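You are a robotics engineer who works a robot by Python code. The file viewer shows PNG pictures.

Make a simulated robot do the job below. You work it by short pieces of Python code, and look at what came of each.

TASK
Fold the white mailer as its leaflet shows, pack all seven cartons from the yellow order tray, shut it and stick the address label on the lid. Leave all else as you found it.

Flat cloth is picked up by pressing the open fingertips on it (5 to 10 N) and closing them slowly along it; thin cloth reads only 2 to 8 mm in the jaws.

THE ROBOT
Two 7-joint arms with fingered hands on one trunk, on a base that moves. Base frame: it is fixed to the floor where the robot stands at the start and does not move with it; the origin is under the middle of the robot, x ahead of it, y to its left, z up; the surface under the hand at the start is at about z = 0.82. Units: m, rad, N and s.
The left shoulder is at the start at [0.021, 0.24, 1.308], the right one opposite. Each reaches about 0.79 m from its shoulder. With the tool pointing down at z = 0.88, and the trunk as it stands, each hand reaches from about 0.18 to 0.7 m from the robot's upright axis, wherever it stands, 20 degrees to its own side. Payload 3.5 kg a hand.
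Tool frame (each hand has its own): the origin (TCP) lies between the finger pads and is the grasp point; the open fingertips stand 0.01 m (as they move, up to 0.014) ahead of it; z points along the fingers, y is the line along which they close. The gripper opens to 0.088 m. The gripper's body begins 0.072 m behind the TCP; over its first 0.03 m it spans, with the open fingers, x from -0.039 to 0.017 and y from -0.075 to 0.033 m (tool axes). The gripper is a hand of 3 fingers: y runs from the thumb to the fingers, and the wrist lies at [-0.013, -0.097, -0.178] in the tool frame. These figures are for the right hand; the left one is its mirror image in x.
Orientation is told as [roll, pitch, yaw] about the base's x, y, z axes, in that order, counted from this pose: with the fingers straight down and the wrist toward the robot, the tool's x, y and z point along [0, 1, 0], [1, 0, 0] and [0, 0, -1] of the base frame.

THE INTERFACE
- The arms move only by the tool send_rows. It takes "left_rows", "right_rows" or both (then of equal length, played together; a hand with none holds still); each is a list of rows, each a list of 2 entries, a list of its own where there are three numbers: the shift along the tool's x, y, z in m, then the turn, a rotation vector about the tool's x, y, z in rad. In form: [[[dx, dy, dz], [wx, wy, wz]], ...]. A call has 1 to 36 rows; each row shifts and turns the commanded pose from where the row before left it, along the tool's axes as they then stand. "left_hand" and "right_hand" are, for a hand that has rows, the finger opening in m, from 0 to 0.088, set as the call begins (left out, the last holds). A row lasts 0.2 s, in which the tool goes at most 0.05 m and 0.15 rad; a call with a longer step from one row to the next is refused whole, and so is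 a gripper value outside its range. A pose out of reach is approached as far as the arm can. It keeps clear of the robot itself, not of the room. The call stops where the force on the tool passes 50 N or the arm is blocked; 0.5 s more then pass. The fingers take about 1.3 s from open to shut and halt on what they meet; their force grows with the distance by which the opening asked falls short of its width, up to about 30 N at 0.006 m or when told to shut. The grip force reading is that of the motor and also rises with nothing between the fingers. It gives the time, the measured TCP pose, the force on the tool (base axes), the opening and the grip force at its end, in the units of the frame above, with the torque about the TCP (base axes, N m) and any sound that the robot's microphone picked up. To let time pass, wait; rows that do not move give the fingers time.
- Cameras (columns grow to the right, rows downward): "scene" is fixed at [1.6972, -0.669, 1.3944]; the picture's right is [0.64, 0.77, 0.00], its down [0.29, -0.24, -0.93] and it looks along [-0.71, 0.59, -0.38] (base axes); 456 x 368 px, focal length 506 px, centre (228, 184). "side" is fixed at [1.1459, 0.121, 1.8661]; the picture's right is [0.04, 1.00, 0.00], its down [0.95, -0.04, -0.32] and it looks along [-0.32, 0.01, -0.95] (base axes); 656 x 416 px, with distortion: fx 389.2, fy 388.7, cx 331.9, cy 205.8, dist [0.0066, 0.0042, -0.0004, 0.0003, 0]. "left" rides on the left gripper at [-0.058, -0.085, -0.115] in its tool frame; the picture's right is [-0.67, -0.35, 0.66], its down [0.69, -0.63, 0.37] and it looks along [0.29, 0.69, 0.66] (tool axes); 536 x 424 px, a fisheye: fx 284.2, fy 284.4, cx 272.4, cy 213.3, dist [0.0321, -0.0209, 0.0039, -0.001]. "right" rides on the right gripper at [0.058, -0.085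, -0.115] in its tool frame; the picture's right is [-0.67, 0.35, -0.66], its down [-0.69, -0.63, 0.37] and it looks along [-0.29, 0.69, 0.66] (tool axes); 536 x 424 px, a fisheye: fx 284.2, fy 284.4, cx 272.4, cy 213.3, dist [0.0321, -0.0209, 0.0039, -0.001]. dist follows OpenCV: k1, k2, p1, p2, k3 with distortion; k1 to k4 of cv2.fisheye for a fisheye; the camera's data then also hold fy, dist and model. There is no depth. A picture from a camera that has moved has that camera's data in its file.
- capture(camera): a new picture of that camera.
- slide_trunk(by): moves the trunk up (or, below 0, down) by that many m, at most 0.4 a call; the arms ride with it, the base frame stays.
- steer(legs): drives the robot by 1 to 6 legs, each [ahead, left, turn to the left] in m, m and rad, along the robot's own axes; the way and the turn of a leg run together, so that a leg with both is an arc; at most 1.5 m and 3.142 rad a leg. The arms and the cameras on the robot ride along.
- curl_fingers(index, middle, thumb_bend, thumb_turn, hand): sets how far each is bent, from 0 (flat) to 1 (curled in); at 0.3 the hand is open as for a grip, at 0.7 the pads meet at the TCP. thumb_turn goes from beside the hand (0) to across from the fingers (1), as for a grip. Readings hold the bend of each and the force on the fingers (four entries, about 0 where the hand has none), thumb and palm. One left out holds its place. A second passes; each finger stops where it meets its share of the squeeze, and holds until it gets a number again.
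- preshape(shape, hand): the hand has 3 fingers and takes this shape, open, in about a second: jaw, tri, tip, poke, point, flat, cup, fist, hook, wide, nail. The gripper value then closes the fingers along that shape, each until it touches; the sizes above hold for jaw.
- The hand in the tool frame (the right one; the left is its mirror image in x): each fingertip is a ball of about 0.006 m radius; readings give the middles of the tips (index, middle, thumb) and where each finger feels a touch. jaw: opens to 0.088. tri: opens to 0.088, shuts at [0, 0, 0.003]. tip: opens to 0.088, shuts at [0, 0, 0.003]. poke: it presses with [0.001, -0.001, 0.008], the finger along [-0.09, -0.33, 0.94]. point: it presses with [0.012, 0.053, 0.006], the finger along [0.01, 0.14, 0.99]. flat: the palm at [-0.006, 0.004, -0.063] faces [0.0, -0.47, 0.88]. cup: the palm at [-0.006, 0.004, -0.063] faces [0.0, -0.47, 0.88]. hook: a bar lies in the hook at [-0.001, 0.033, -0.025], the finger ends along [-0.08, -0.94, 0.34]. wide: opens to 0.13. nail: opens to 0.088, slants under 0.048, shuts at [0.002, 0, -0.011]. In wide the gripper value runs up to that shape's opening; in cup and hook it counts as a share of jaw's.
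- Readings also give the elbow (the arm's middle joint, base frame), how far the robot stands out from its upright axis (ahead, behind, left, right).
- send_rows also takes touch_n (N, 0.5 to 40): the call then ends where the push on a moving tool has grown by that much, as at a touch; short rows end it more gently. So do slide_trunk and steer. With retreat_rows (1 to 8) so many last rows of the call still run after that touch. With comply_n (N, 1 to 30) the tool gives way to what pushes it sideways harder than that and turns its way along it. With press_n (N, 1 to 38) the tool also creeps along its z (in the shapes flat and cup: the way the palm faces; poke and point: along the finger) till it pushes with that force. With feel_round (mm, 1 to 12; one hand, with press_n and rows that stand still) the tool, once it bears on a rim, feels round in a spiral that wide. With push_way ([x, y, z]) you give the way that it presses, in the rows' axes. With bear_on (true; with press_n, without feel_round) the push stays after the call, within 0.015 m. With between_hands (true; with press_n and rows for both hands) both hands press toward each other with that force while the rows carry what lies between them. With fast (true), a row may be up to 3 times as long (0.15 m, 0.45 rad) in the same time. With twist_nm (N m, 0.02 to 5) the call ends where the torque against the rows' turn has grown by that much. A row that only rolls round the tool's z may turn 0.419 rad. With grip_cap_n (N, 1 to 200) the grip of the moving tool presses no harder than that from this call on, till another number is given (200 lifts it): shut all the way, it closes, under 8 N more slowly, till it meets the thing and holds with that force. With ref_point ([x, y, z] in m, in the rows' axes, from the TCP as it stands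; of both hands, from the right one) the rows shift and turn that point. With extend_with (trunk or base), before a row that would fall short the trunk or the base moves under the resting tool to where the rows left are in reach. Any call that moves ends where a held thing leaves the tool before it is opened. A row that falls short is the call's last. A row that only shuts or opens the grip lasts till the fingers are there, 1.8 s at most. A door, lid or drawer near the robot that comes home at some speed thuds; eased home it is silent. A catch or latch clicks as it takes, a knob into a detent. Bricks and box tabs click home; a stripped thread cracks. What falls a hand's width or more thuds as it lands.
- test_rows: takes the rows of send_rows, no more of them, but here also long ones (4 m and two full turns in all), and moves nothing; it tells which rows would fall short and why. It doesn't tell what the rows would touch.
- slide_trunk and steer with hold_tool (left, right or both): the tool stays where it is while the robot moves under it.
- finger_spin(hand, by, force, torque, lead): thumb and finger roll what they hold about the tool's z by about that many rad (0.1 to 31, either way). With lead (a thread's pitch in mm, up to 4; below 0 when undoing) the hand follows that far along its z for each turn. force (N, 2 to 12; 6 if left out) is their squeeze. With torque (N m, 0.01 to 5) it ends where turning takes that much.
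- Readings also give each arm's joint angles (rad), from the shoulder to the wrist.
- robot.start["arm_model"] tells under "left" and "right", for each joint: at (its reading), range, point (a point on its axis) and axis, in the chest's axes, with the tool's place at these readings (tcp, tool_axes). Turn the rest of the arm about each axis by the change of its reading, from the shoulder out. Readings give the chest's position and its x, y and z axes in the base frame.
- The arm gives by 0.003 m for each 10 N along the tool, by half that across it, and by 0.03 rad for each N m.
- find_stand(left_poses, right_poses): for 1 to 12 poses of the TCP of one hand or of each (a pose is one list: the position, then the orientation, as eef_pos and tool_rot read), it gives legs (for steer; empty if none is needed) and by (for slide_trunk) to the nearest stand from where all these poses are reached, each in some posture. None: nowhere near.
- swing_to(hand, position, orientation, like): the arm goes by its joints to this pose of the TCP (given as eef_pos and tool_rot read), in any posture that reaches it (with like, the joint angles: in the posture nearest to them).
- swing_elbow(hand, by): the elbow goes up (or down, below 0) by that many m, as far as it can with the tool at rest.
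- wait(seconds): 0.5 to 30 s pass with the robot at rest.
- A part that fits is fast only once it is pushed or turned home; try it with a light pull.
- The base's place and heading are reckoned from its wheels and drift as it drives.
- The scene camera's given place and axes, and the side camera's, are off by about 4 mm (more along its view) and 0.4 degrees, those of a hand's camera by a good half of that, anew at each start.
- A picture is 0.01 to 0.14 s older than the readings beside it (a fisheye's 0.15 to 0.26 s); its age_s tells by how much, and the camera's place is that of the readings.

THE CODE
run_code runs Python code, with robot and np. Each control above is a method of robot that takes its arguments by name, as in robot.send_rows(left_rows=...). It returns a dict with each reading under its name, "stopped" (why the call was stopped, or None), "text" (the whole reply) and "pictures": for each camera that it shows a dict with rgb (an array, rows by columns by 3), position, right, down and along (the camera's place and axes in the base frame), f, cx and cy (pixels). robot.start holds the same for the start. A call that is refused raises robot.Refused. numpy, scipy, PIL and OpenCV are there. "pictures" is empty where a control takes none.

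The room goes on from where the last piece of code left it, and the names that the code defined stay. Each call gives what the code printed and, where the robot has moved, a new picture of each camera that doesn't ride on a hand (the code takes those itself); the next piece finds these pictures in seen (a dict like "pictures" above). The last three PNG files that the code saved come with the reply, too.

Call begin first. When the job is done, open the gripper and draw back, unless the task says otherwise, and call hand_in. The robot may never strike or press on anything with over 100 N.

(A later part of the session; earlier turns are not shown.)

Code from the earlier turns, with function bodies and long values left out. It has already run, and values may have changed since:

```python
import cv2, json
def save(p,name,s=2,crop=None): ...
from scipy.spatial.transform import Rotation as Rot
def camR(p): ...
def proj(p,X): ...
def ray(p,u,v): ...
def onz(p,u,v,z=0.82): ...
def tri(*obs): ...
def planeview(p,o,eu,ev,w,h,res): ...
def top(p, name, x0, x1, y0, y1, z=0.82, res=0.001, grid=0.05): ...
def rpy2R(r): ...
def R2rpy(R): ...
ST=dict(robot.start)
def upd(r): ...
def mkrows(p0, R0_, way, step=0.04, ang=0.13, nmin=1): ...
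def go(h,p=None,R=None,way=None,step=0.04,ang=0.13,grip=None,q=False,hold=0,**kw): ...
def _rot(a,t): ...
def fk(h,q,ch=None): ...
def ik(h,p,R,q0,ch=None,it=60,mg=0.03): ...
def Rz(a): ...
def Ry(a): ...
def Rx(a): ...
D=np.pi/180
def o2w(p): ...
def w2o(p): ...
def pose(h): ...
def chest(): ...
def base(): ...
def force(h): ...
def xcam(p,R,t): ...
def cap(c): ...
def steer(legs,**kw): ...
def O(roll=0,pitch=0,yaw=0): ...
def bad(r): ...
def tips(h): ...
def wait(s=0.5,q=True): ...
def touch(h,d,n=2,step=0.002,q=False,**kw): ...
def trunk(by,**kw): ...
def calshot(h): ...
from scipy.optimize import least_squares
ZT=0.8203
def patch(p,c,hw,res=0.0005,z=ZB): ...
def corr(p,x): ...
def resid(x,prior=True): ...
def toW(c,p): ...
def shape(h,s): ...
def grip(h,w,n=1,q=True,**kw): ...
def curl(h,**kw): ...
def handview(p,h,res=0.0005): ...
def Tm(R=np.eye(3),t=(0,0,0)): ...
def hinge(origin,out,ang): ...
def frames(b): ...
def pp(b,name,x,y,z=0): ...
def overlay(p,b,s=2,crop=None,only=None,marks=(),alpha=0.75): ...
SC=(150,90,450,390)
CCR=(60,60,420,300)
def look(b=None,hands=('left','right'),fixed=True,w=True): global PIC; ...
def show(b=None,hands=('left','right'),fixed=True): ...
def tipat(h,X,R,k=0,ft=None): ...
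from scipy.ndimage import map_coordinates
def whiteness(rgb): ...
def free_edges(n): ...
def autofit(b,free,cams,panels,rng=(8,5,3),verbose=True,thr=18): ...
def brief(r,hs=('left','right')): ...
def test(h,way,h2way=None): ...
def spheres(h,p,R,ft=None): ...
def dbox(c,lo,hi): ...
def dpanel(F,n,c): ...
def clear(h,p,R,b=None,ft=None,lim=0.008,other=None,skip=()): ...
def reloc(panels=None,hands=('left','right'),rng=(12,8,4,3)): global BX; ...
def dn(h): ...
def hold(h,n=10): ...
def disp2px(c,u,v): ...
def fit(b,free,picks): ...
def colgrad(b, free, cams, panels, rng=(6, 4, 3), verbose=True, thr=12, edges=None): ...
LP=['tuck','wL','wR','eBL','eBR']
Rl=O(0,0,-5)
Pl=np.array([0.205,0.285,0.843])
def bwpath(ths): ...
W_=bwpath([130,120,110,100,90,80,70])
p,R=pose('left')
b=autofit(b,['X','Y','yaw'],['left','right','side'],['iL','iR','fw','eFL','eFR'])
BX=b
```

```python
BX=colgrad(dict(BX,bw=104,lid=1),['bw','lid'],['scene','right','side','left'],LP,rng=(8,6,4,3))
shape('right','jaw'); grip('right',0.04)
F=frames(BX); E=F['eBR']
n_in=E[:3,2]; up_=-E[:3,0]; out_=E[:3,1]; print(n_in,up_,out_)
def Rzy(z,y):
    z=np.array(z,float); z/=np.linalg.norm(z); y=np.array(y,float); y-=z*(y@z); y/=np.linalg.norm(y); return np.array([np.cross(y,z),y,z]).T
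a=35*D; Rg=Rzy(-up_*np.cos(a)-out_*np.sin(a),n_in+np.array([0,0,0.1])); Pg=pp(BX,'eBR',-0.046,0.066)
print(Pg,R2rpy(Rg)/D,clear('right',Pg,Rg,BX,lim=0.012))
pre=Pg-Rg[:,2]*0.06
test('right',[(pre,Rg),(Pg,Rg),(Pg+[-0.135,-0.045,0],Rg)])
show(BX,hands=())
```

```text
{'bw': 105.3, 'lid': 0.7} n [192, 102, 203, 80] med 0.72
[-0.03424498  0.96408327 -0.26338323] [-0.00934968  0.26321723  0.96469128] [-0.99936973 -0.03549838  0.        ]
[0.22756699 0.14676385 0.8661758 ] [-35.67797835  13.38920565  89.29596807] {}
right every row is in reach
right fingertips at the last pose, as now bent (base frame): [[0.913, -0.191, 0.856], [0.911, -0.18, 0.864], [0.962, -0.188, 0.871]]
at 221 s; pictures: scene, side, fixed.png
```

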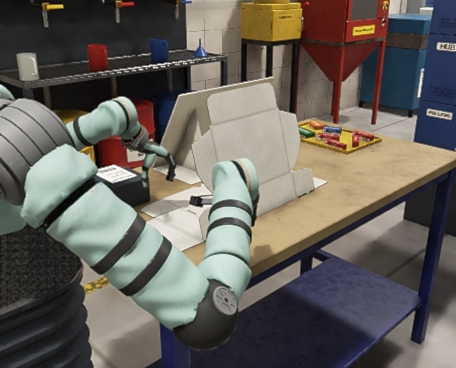

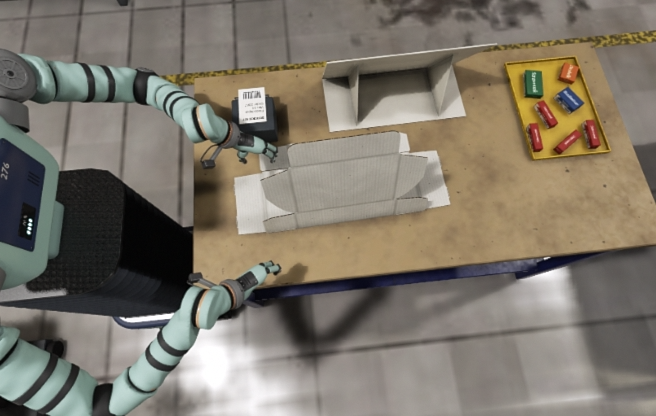

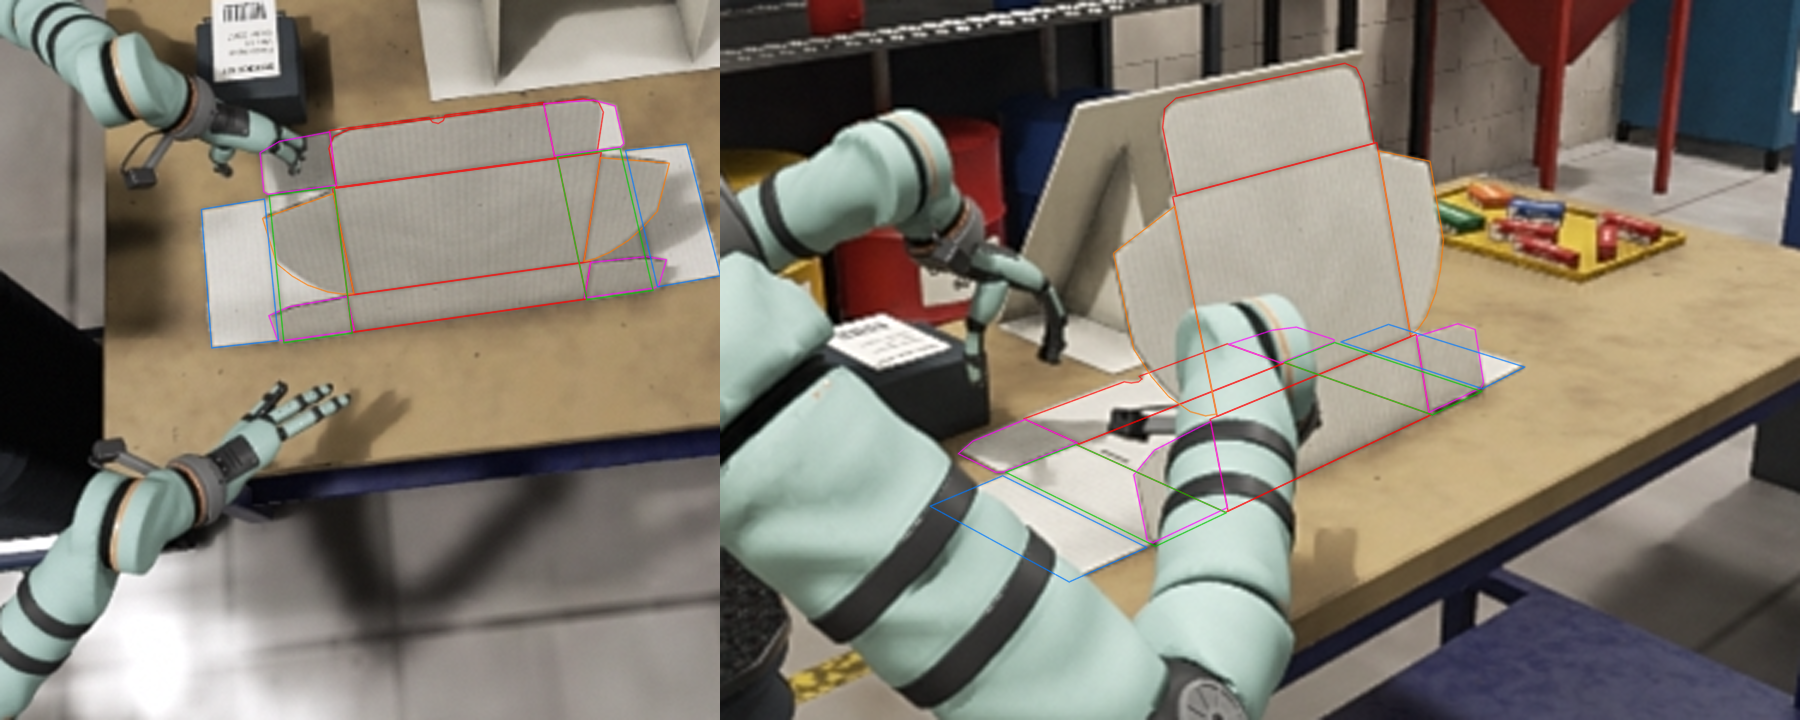

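```python
go('left',[0.16,0.36,0.99],O(0,0,-15),q=True)
go('right',way=[(pre+[0,-0.03,0.02],Rg),(pre,Rg),(Pg,Rg)],step=0.03)
look(BX,hands=('right',),fixed=False)
grip('right',0.0,n=4,q=False,grip_cap_n=12)
print(ST['right_fingertips'])
look(BX,hands=('left',),fixed=True)
```

```text
t=225.4 stop=None
 r p=[0.2275, 0.1459, 0.8654] rpy=[-35.2, 13.3, 89.4] F=[0.6, 0.3, 0.3] w=0.0398 g=0.1 ff=[0.0, 0.1, 0.0, 0.0, 0.0, 0.0] q=[0.88, 0.44, -0.92, 1.58, 0.99, -1.2, -0.39] el=[-0.03, -0.15, 1.03]
t=228.3 stop=None
 r p=[0.2274, 0.146, 0.8656] rpy=[-35.3, 13.3, 89.4] F=[-0.1, -0.2, -0.1] w=0.0001 g=11.6 ff=[10.2, 2.7, 0.0, 0.0, 12.8, 0.1] q=[0.88, 0.44, -0.92, 1.58, 0.99, -1.2, -0.39] el=[-0.03, -0.15, 1.03]
[[0.006, 0.0012, 0.0025], [-0.0091, 0.003, 0.0019], [-0.0004, -0.0078, 0.0025]]
at 229 s; pictures: scene, side, right.png, fixed.png, left.png
```

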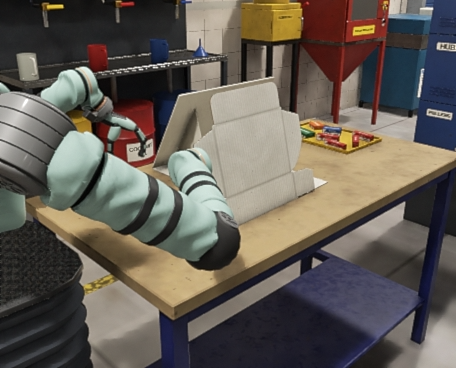

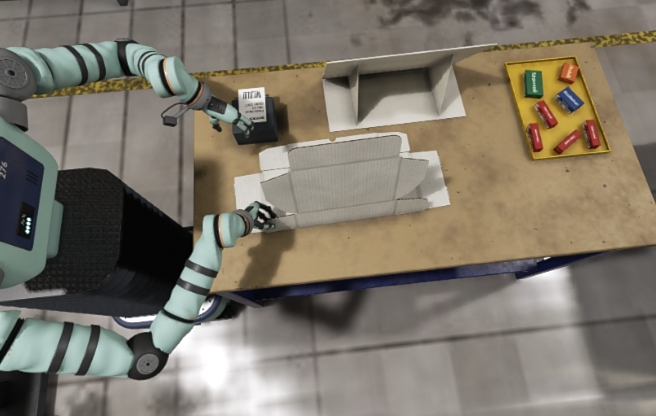

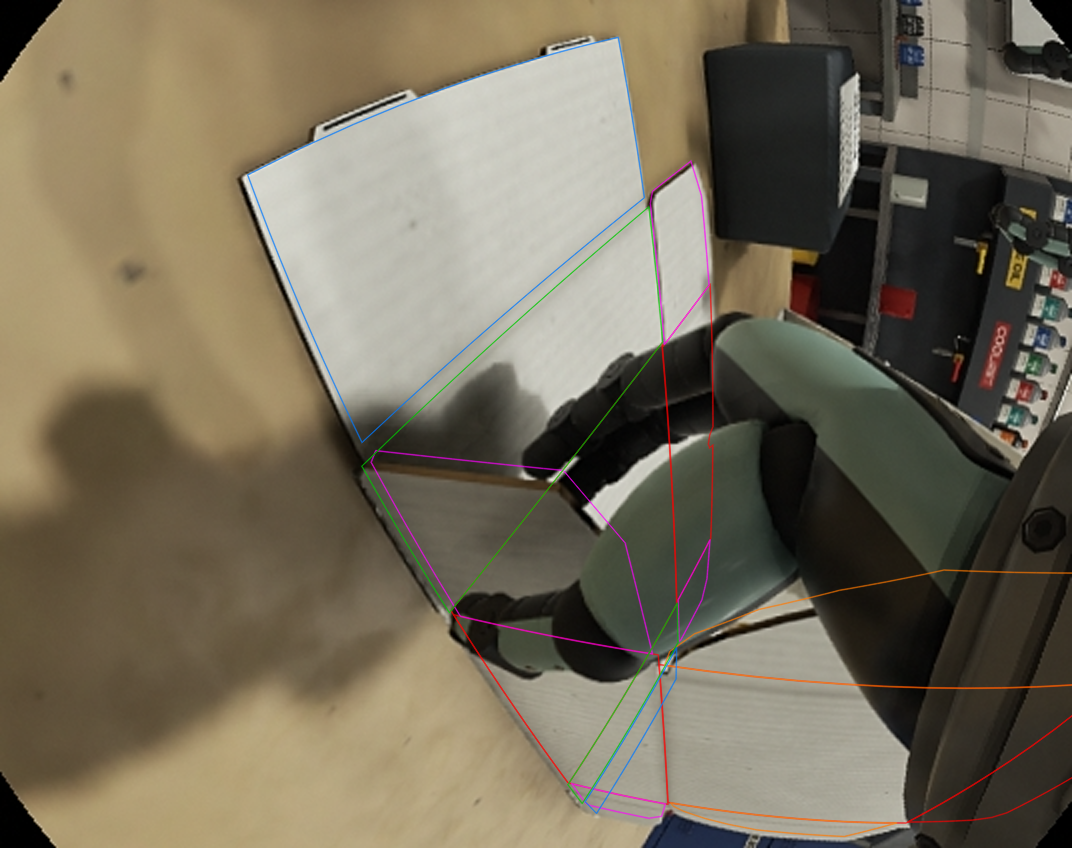

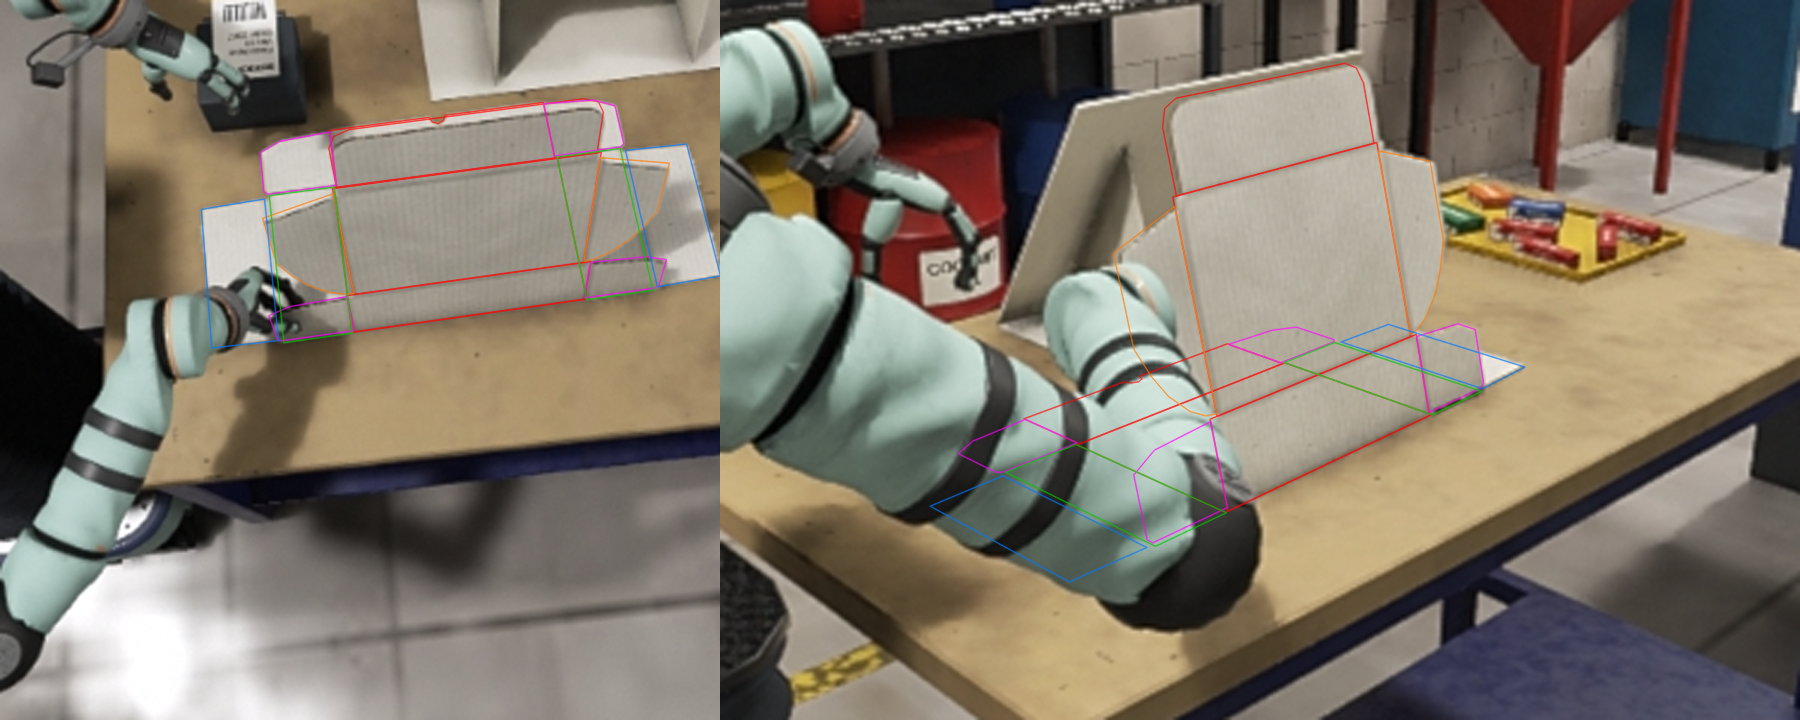

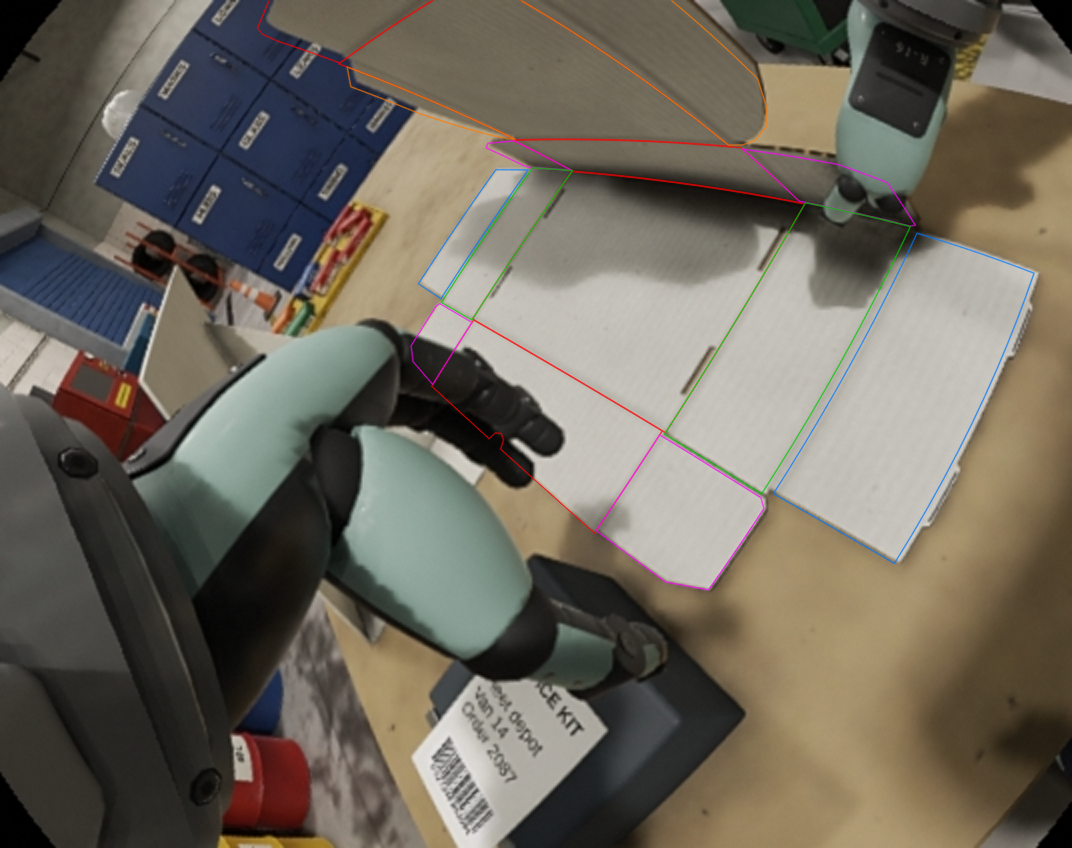

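```python
p,R=pose('right')
go('right',p+[-0.14,-0.065,0.001],R,step=0.012)
look(None,hands=('left',))
FL=['iL','iR','fw','eFL','eFR']
b=dict(BX,X=BX['X']-0.14,Y=BX['Y']-0.055,yaw=BX['yaw']+3)
b=autofit(b,['X','Y','yaw'],['left','side'],FL,rng=(20,12,6,3)); show(b,hands=('left',))
```

```text
t=231.8 stop=None
 r p=[0.0871, 0.0805, 0.8669] rpy=[-35.5, 13.2, 89.6] F=[0.1, -0.2, -0.5] w=0.0001 g=12.3 ff=[10.0, 2.6, 0.0, 0.0, 12.4, 0.1] q=[0.56, 0.72, -0.94, 2.19, 0.85, -1.38, -0.12] el=[-0.11, -0.24, 1.0]
{'X': 0.2858, 'Y': 0.1638, 'yaw': 180.9} n [132, 134] med 0.28
at 232 s; pictures: scene, side, fixed.png, left.png
```

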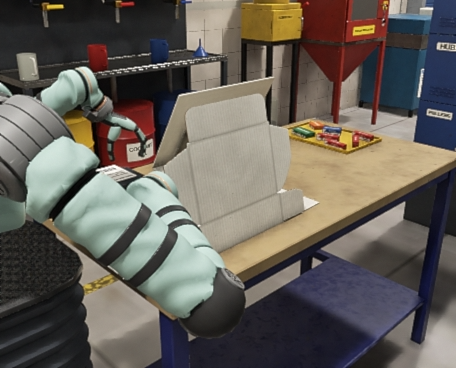

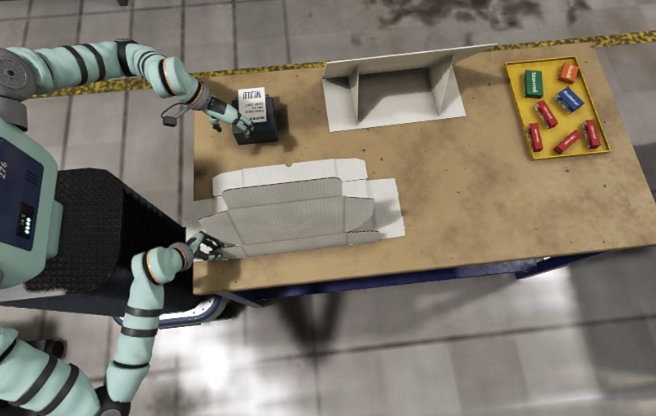

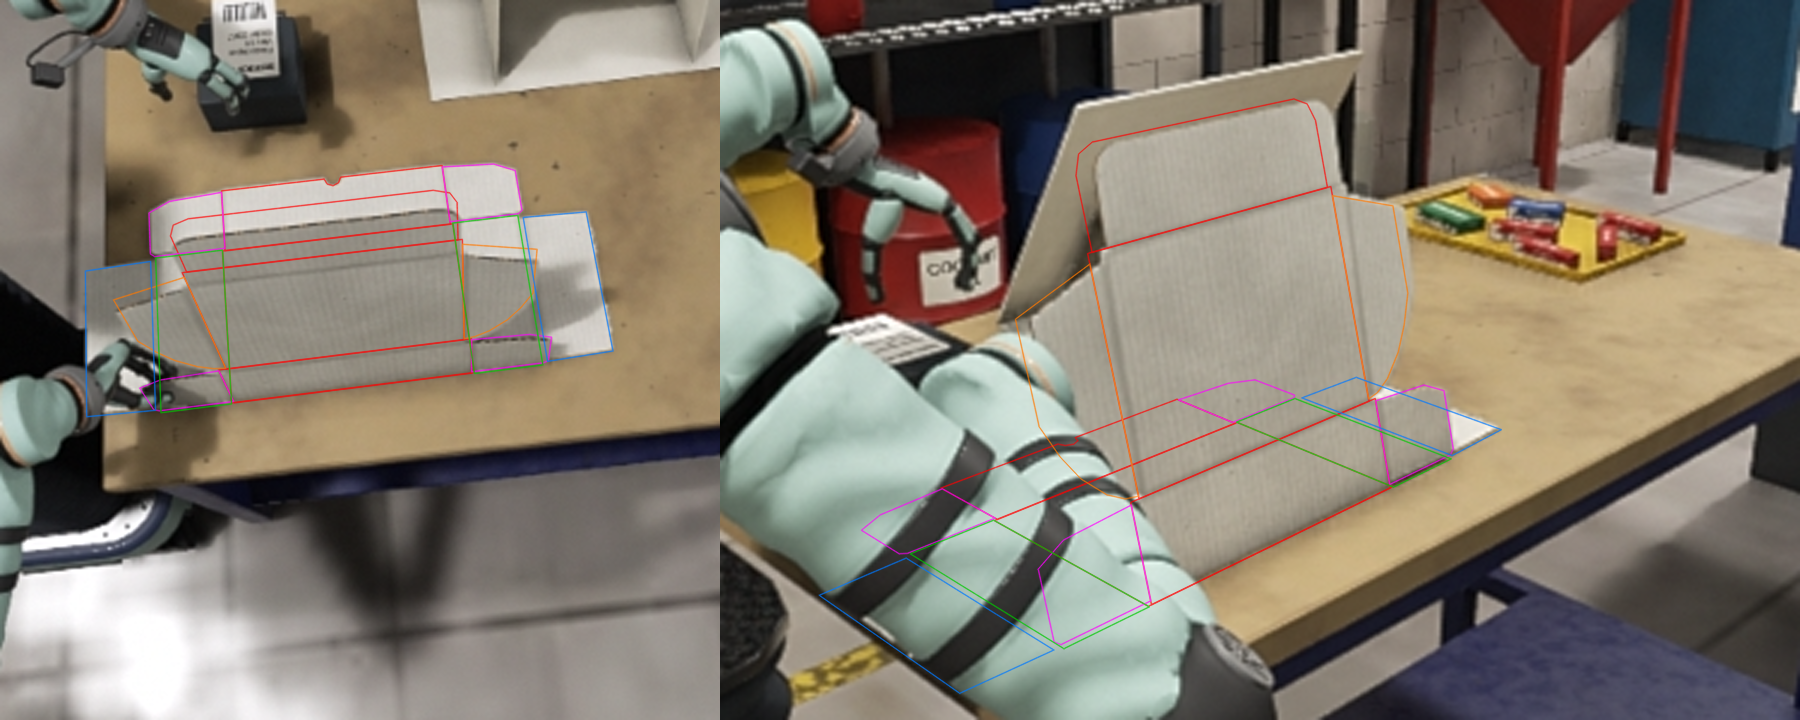

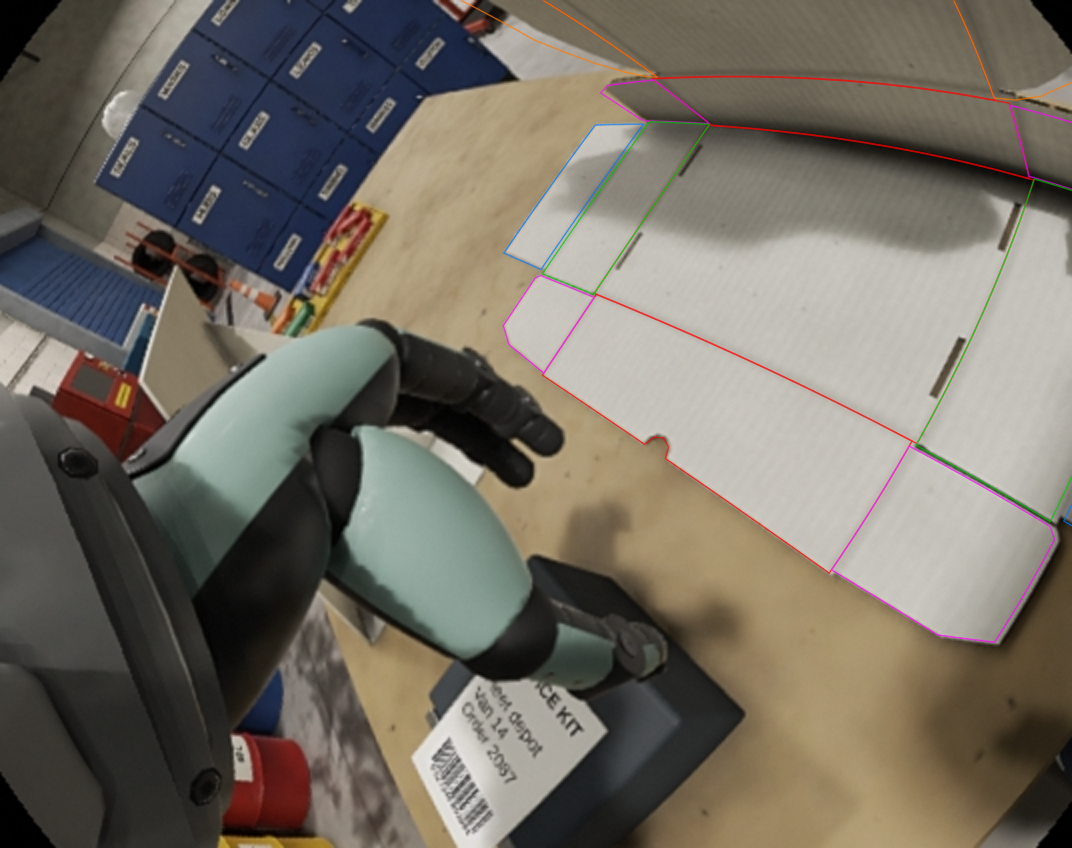

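```python
p,R=pose('right')
go('right',p+[-0.0,-0.03,0.0],R,step=0.008)
grip('right',0.04)
p,R=pose('right'); go('right',p-R[:,2]*0.07+[0.02,0,0.0],R,q=True)
go('right',[0.10,0.02,0.96],O(0,0,25),q=True)
shape('left','nail'); grip('left',0.04); wait(0.5); print(ST['left_fingertips'])
curl('left',index=0.3); print(ST['left_fingertips'],ST['left_bend'])
go('left',[0.27,0.33,0.93],O(0,-10,-60))
look(None)
b=dict(b,Y=b['Y']-0.03)
b=autofit(b,['X','Y','yaw'],['left','right','side'],FL,rng=(12,6,3)); b=colgrad(dict(b,bw=104),['bw','lid'],['scene','right','side','left'],LP,rng=(8,6,4,3)); show(b); BX=b
```

```text
t=233.7 stop=None
 r p=[0.0866, 0.0492, 0.8691] rpy=[-35.4, 13.3, 89.6] F=[0.1, -0.1, -0.6] w=0.0001 g=12.0 ff=[6.8, 4.9, 0.1, 0.0, 11.5, 0.0] q=[0.52, 0.81, -0.89, 2.23, 0.88, -1.32, -0.19] el=[-0.12, -0.27, 1.02]
[[-0.0013, 0.0271, -0.0106], [0.0084, -0.0027, -0.0391], [0.0004, -0.0269, -0.011]]
[[-0.0042, 0.0244, 0.0019], [0.0084, -0.0027, -0.0391], [-0.0003, -0.0266, -0.0112]] [0.54, 0.93, 0.39, 1.0]
t=245.3 stop=None
 l p=[0.2682, 0.328, 0.9295] rpy=[0.1, -9.7, -60.2] F=[0.6, 1.1, 0.0] w=0.0624 g=0.1 ff=[0.1, 0.0, 0.0, 0.0, 0.0, 0.0] q=[0.73, 0.57, -0.27, 1.4, 1.64, -1.47, -0.27] el=[-0.05, 0.53, 1.02]
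{'X': 0.3032, 'Y': 0.1287, 'yaw': 194.6} n [26, 148, 158] med 0.58
{'bw': 94.1, 'lid': 13.8} n [100, 108, 105, 58] med 1.24
at 246 s; pictures: scene, side, fixed.png, left.png, right.png
```

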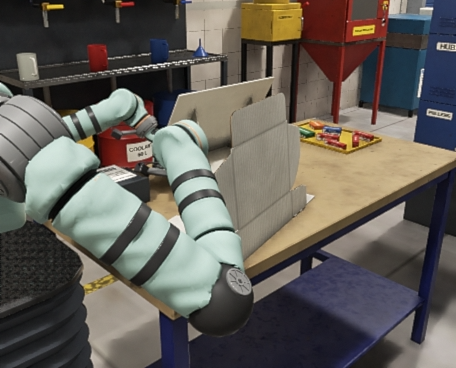

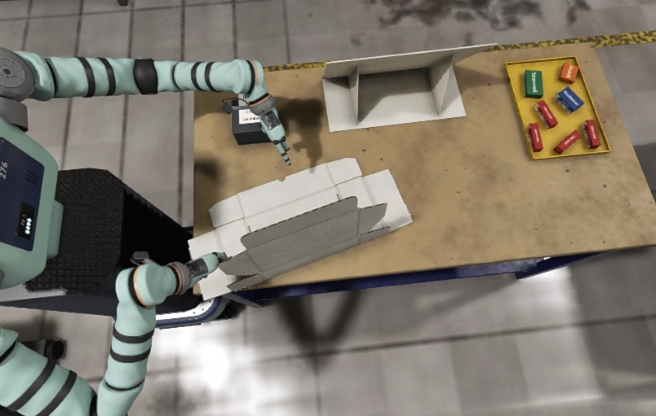

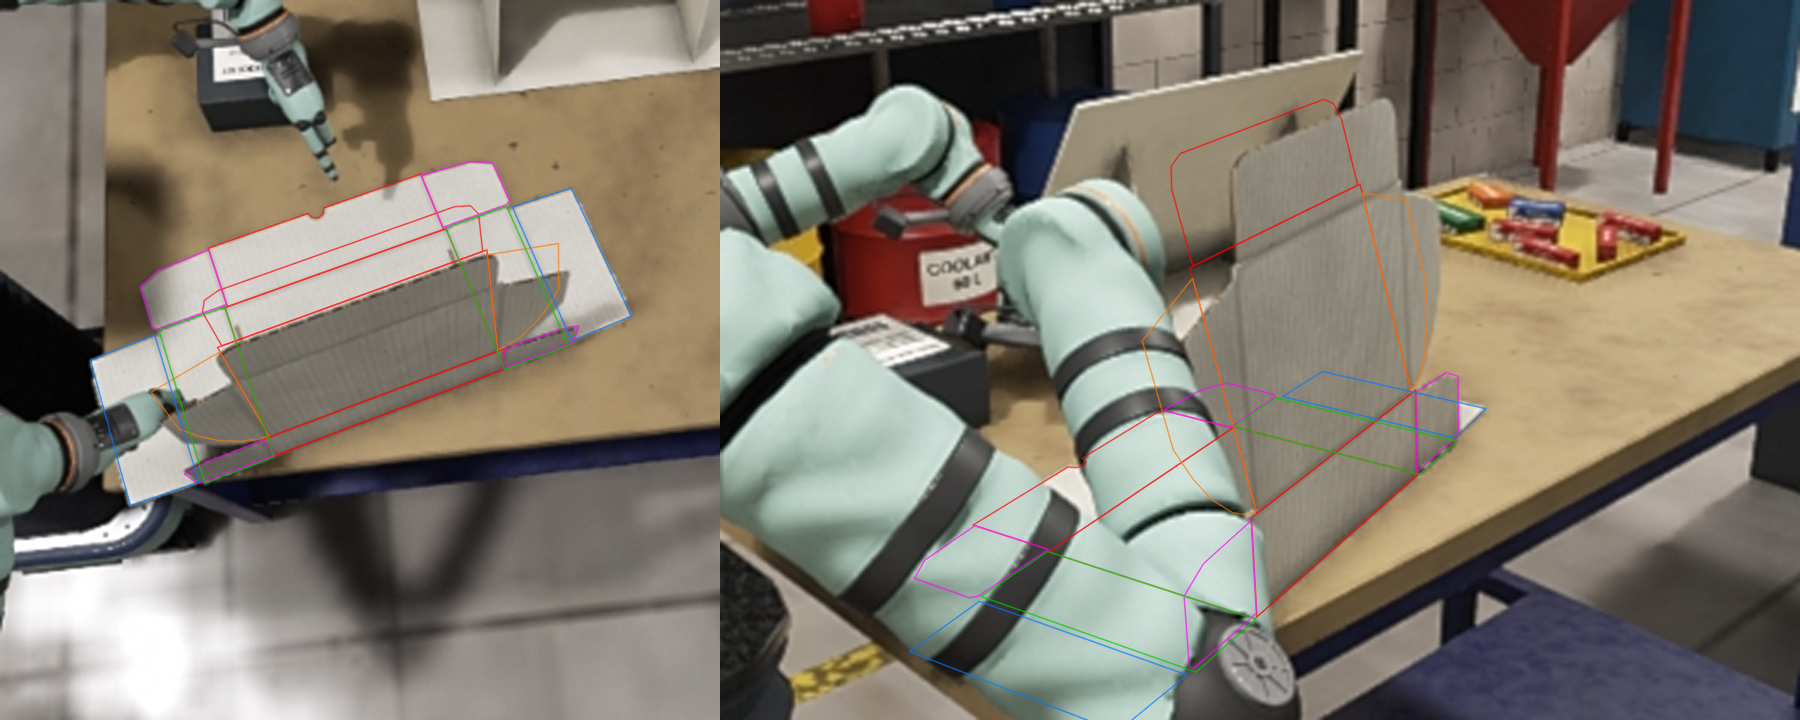

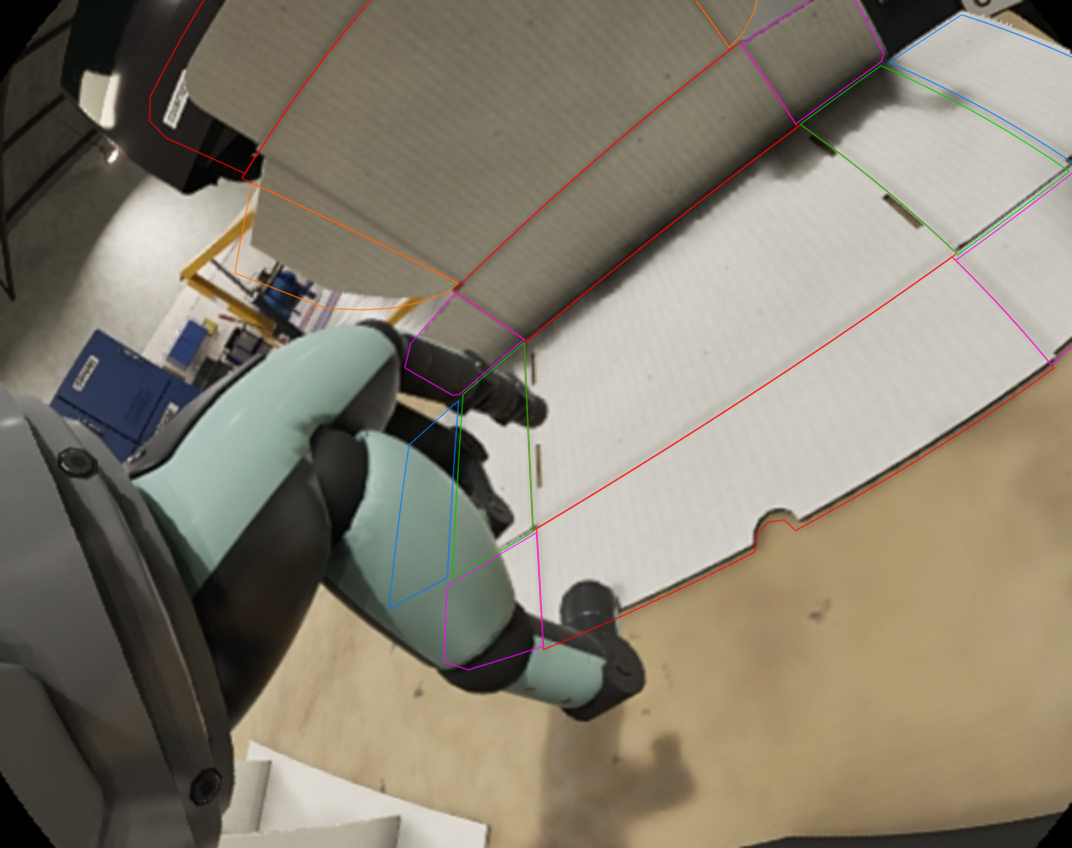

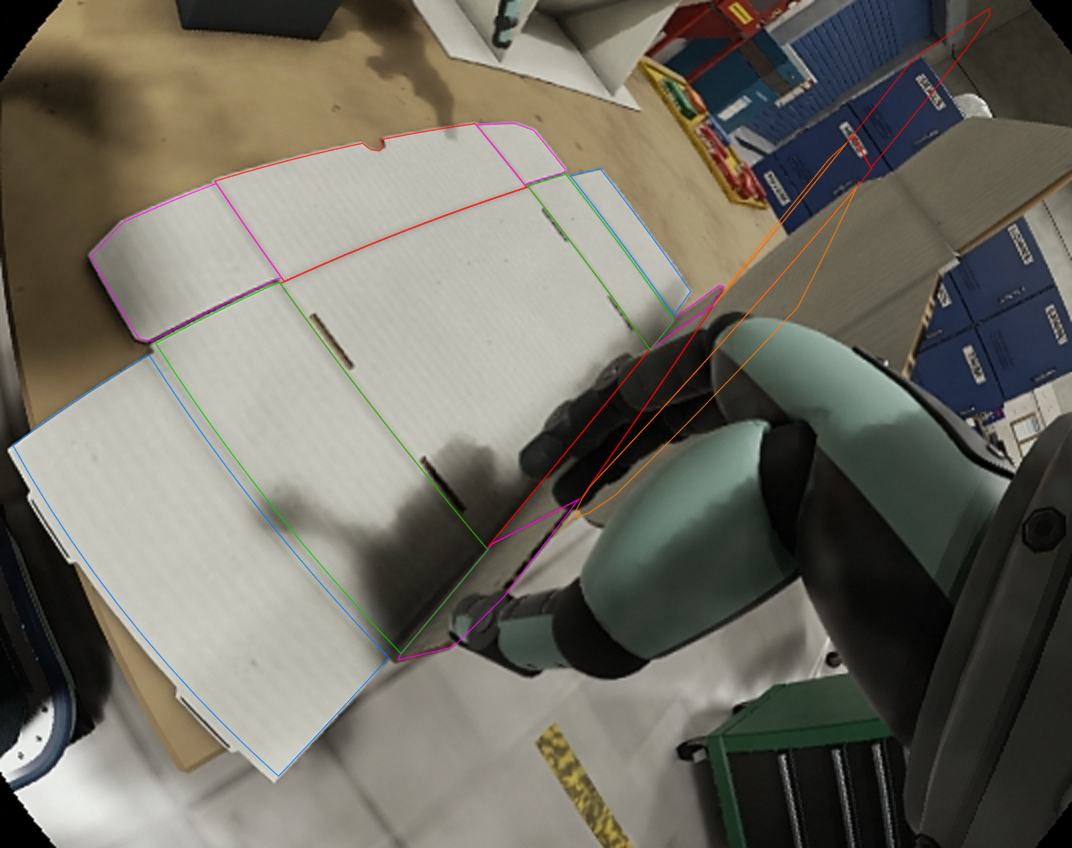

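```python
def interp(h,way,step=0.015,start=None):
    p,R=start or pose(h); out=[]
    for w in way:
        p1=np.array(w[0],float); R1=w[1] if w[1] is not None else R; rv=Rot.from_matrix(R.T@R1).as_rotvec()
        n=max(1,int(np.linalg.norm(p1-p)/step),int(np.linalg.norm(rv)/0.1))
        for f in np.arange(1,n+1)/n: out.append((p+f*(p1-p),R@Rot.from_rotvec(rv*f).as_matrix()))
        p,R=p1,R1
    return out
def check(h,way,b='BX',lim=0.006,skip=(),ft=None,start=None):
    b=BX if isinstance(b,str) else b; oh='left' if h=='right' else 'right'; ot=spheres(oh,*pose(oh)); out={}
    for p,R in interp(h,way,start=start):
        for k,d in clear(h,p,R,b,ft,lim,ot,skip).items(): out[k]=min(out.get(k,99),d)
    return out
class Unsafe(Exception): pass
def sgo(h,p=None,R=None,way=None,lim=0.005,skip=(),**kw):
    way=way if way is not None else [(p,R)]
    c=check(h,way,lim=lim,skip=skip)
    if c: raise Unsafe(str(c))
    r=go(h,way=way,**kw)
    if bad(r):
        if kw.get('q'): brief(r,(h,))
        raise Unsafe('move ended early')
    return r
p,R=pose('right'); go('right',way=[(p+[-0.015,0.03,0],R),(p+[-0.03,0.07,0],O(0,0,20))],step=0.01)
wait(1); look(None)
b=autofit(BX,['X','Y','yaw'],['left','right','side'],FL,rng=(8,6,3)); b=colgrad(dict(b,bw=100,lid=0),['bw','lid'],['scene','right','side','left'],LP,rng=(12,8,6,4,3)); show(b); BX=b
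```

```text
t=248.1 stop=None
 r p=[0.0694, 0.0907, 0.9597] rpy=[-0.1, -0.3, 19.9] F=[-0.5, -0.5, 0.1] w=0.0383 g=0.0 ff=[0.1, 0.0, 0.0, 0.0, 0.0, 0.1] q=[0.66, 0.55, -0.74, 2.37, 1.2, -2.21, 1.66] el=[-0.07, -0.2, 1.0]
{'X': 0.301, 'Y': 0.1264, 'yaw': 194.6} n [61, 160, 142] med 0.49
{'bw': 96.3, 'lid': -0.6} n [178, 113, 195, 98] med 0.75
at 250 s; pictures: scene, side, fixed.png, left.png, right.png
```

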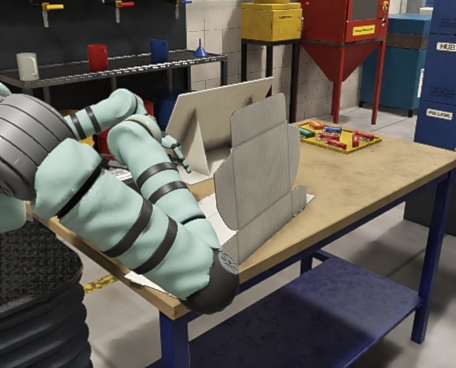

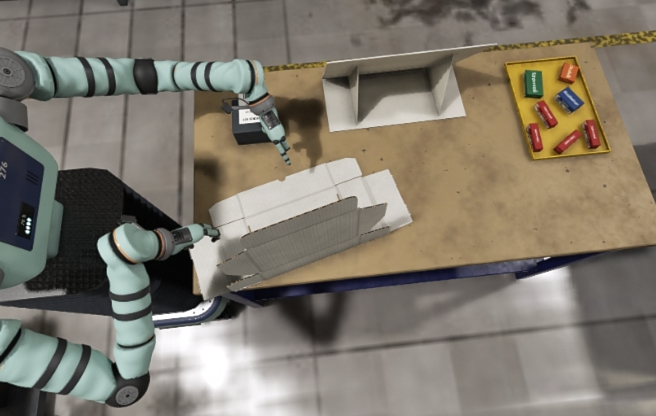

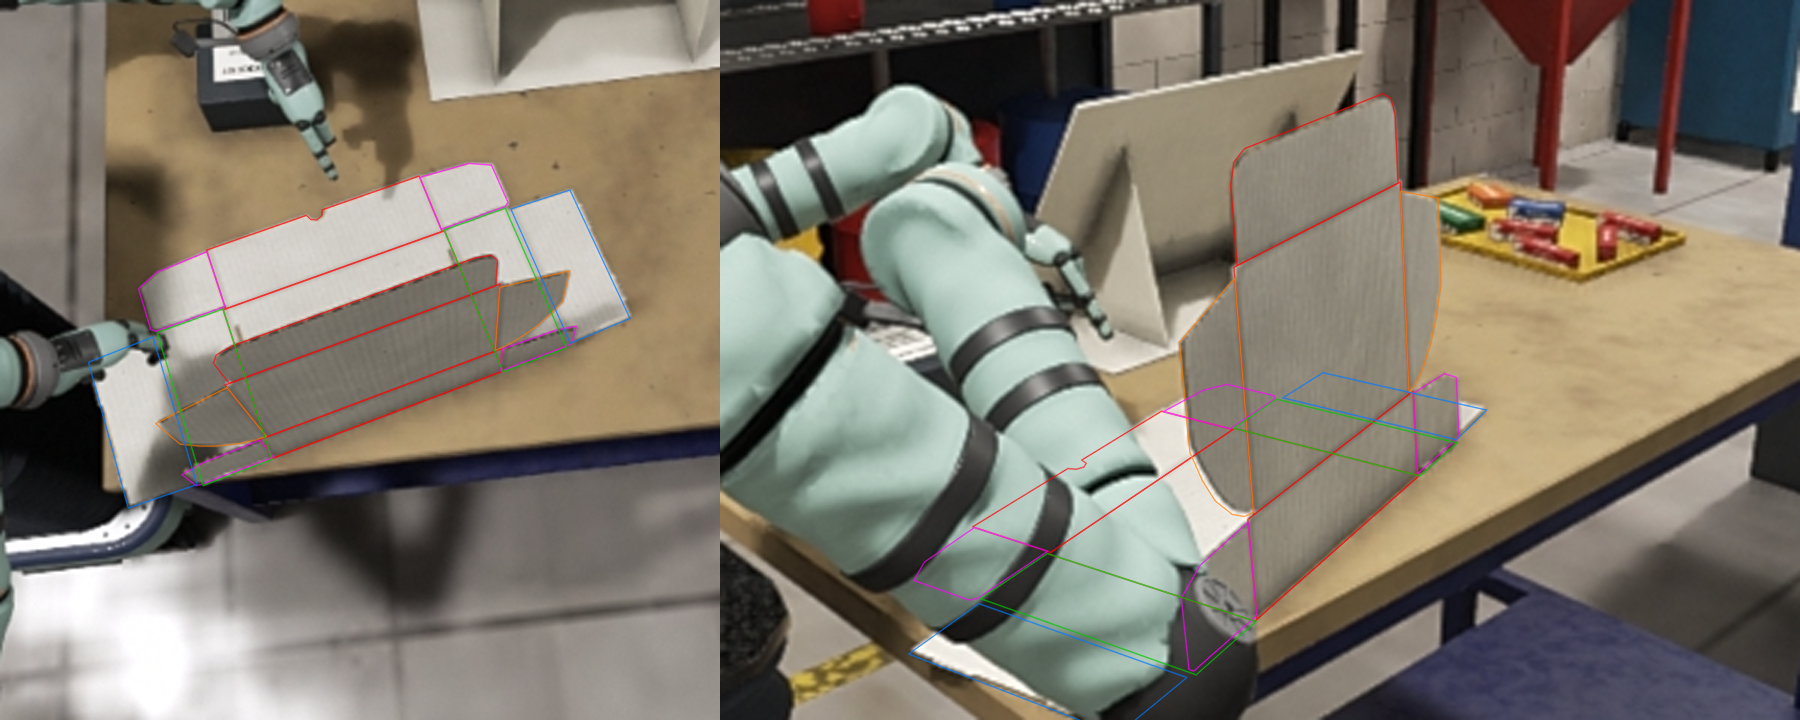

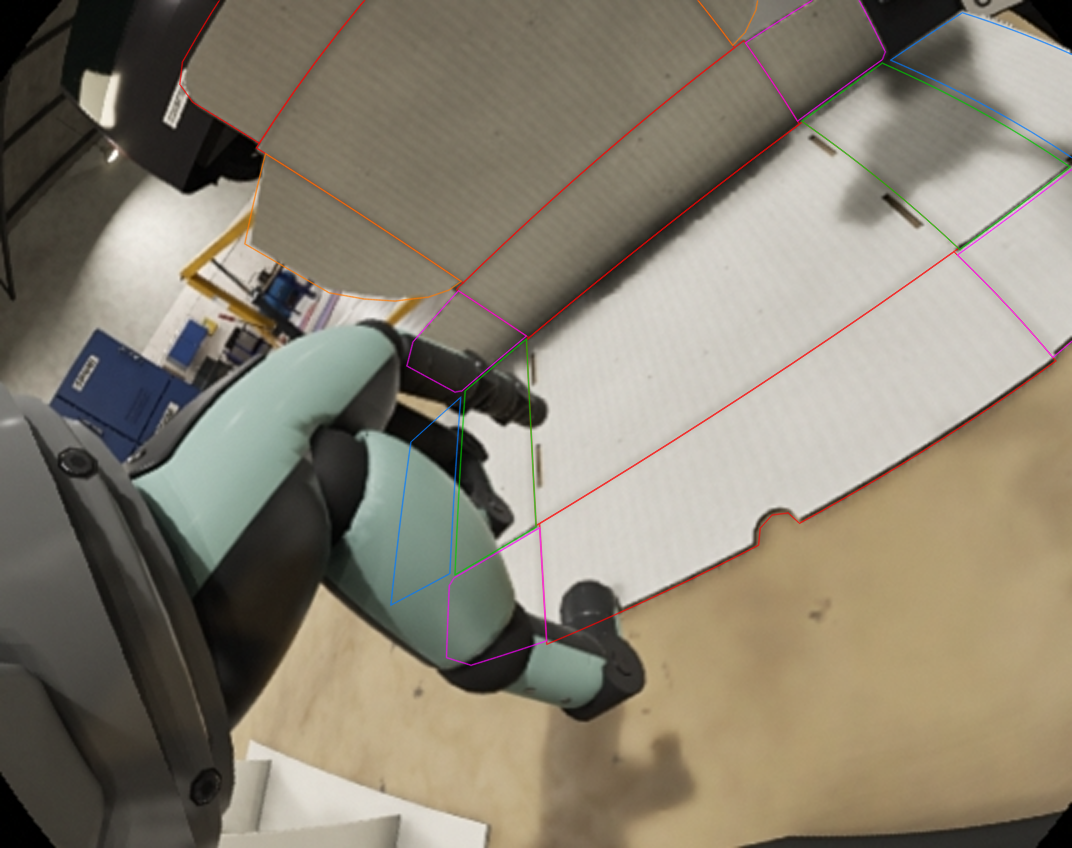

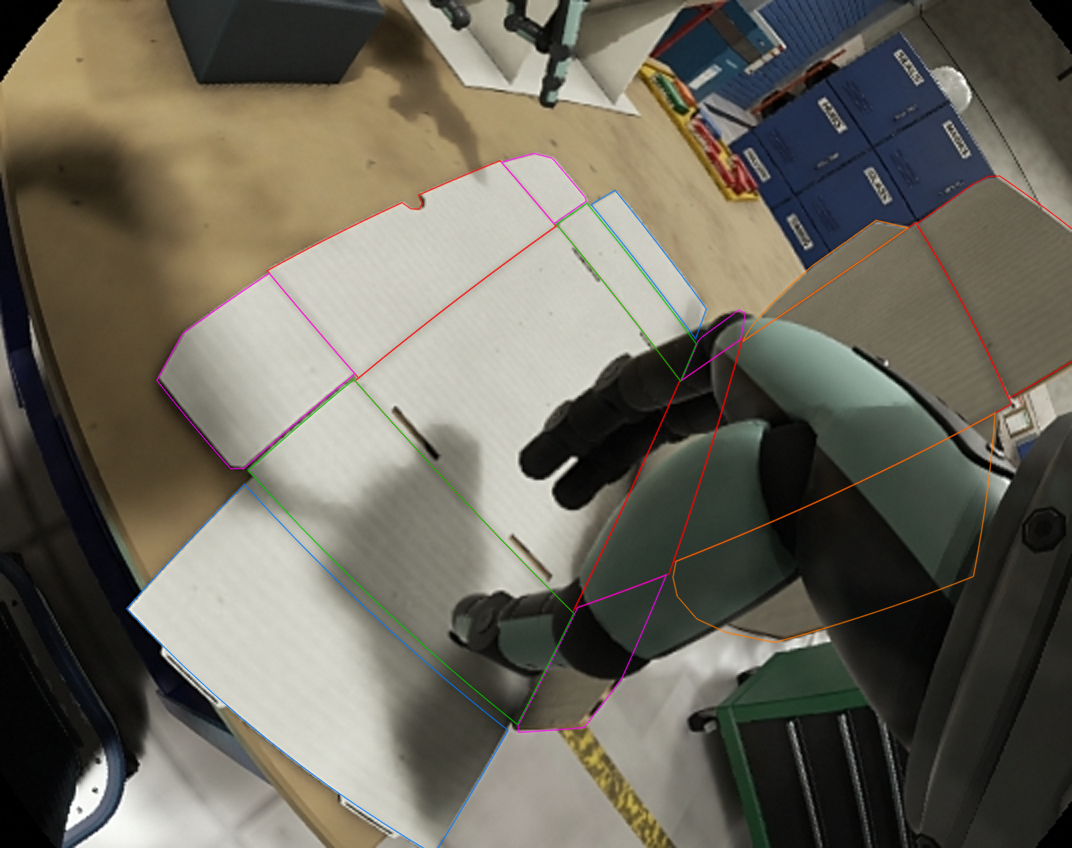

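```python
def bp(u,v,z=0,b=None):
    b=b or BX; return np.array([b['X'],b['Y'],ZT])+Rz(b['yaw']*D)@np.array([u,v,z])
def BO(roll=0,pitch=0,yaw=0,b=None):
    # yaw 0: the hand comes from the box's front; +90: from its right side
    b=b or BX; return Rz((b['yaw']+90+yaw)*D)@O(roll,pitch,0)
def inb(X,b=None):
    b=b or BX; return np.round((np.asarray(X)-[b['X'],b['Y'],ZT])@Rz(b['yaw']*D),4)
grip('right',0.03)
Rr=BO(0,5,90)
sgo('right',way=[(bp(0.14,-0.025,0.08),Rr),(bp(0.118,-0.018,0.024),Rr)],q=True)
touch('right',[0,0,-0.02],q=True); hold('right',18); print(inb(tips('right')))
print(ST['left_fingertips'])
Rl=BO(0,-10,0)
sgo('left',way=[(tipat('left',bp(0.024,-0.192,0.06),Rl,2),Rl),(tipat('left',bp(0.024,-0.192,0.018),Rl,2),Rl)],q=True)
touch('left',[0,0,-0.02],n=1.5,step=0.001); print(inb(tips('left')))
look(BX)
```

```text
t=254.7 stop=None
 r p=[0.184, 0.1147, 0.8344] rpy=[0.1, 4.2, 14.6] F=[2.7, -1.9, 17.7] w=0.0306 g=0.1 ff=[14.2, 3.6, 0.1, 0.0, 0.0, 0.0] q=[0.72, 0.41, -0.84, 1.66, 0.82, -1.58, 1.26] el=[-0.06, -0.15, 0.99]
[[ 0.0963 -0.0235  0.0092]
 [ 0.0967 -0.009   0.0097]
 [ 0.1376 -0.0187  0.0139]]
[[-0.0053, 0.0492, 0.0026], [0.0084, -0.0027, -0.0391], [-0.001, -0.0273, -0.0111]]
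t=259.6 stop=stopped in row 14 (left hand): the force on the tool changed by as much as was asked; the 
 l p=[0.2374, 0.2788, 0.8225] rpy=[0.1, -10.4, -75.5] F=[1.2, -0.8, 3.0] w=0.0584 g=1.1 ff=[3.0, 0.0, 0.0, 0.0, 0.0, 0.0] q=[0.69, 0.39, -0.33, 1.15, 1.68, -1.42, -0.72] el=[-0.06, 0.48, 0.99]
[[ 0.0279 -0.1183  0.0065]
 [ 0.0147 -0.1732  0.0402]
 [ 0.0229 -0.1915  0.0076]]
at 260 s; pictures: scene, side, fixed.png, left.png, right.png
```

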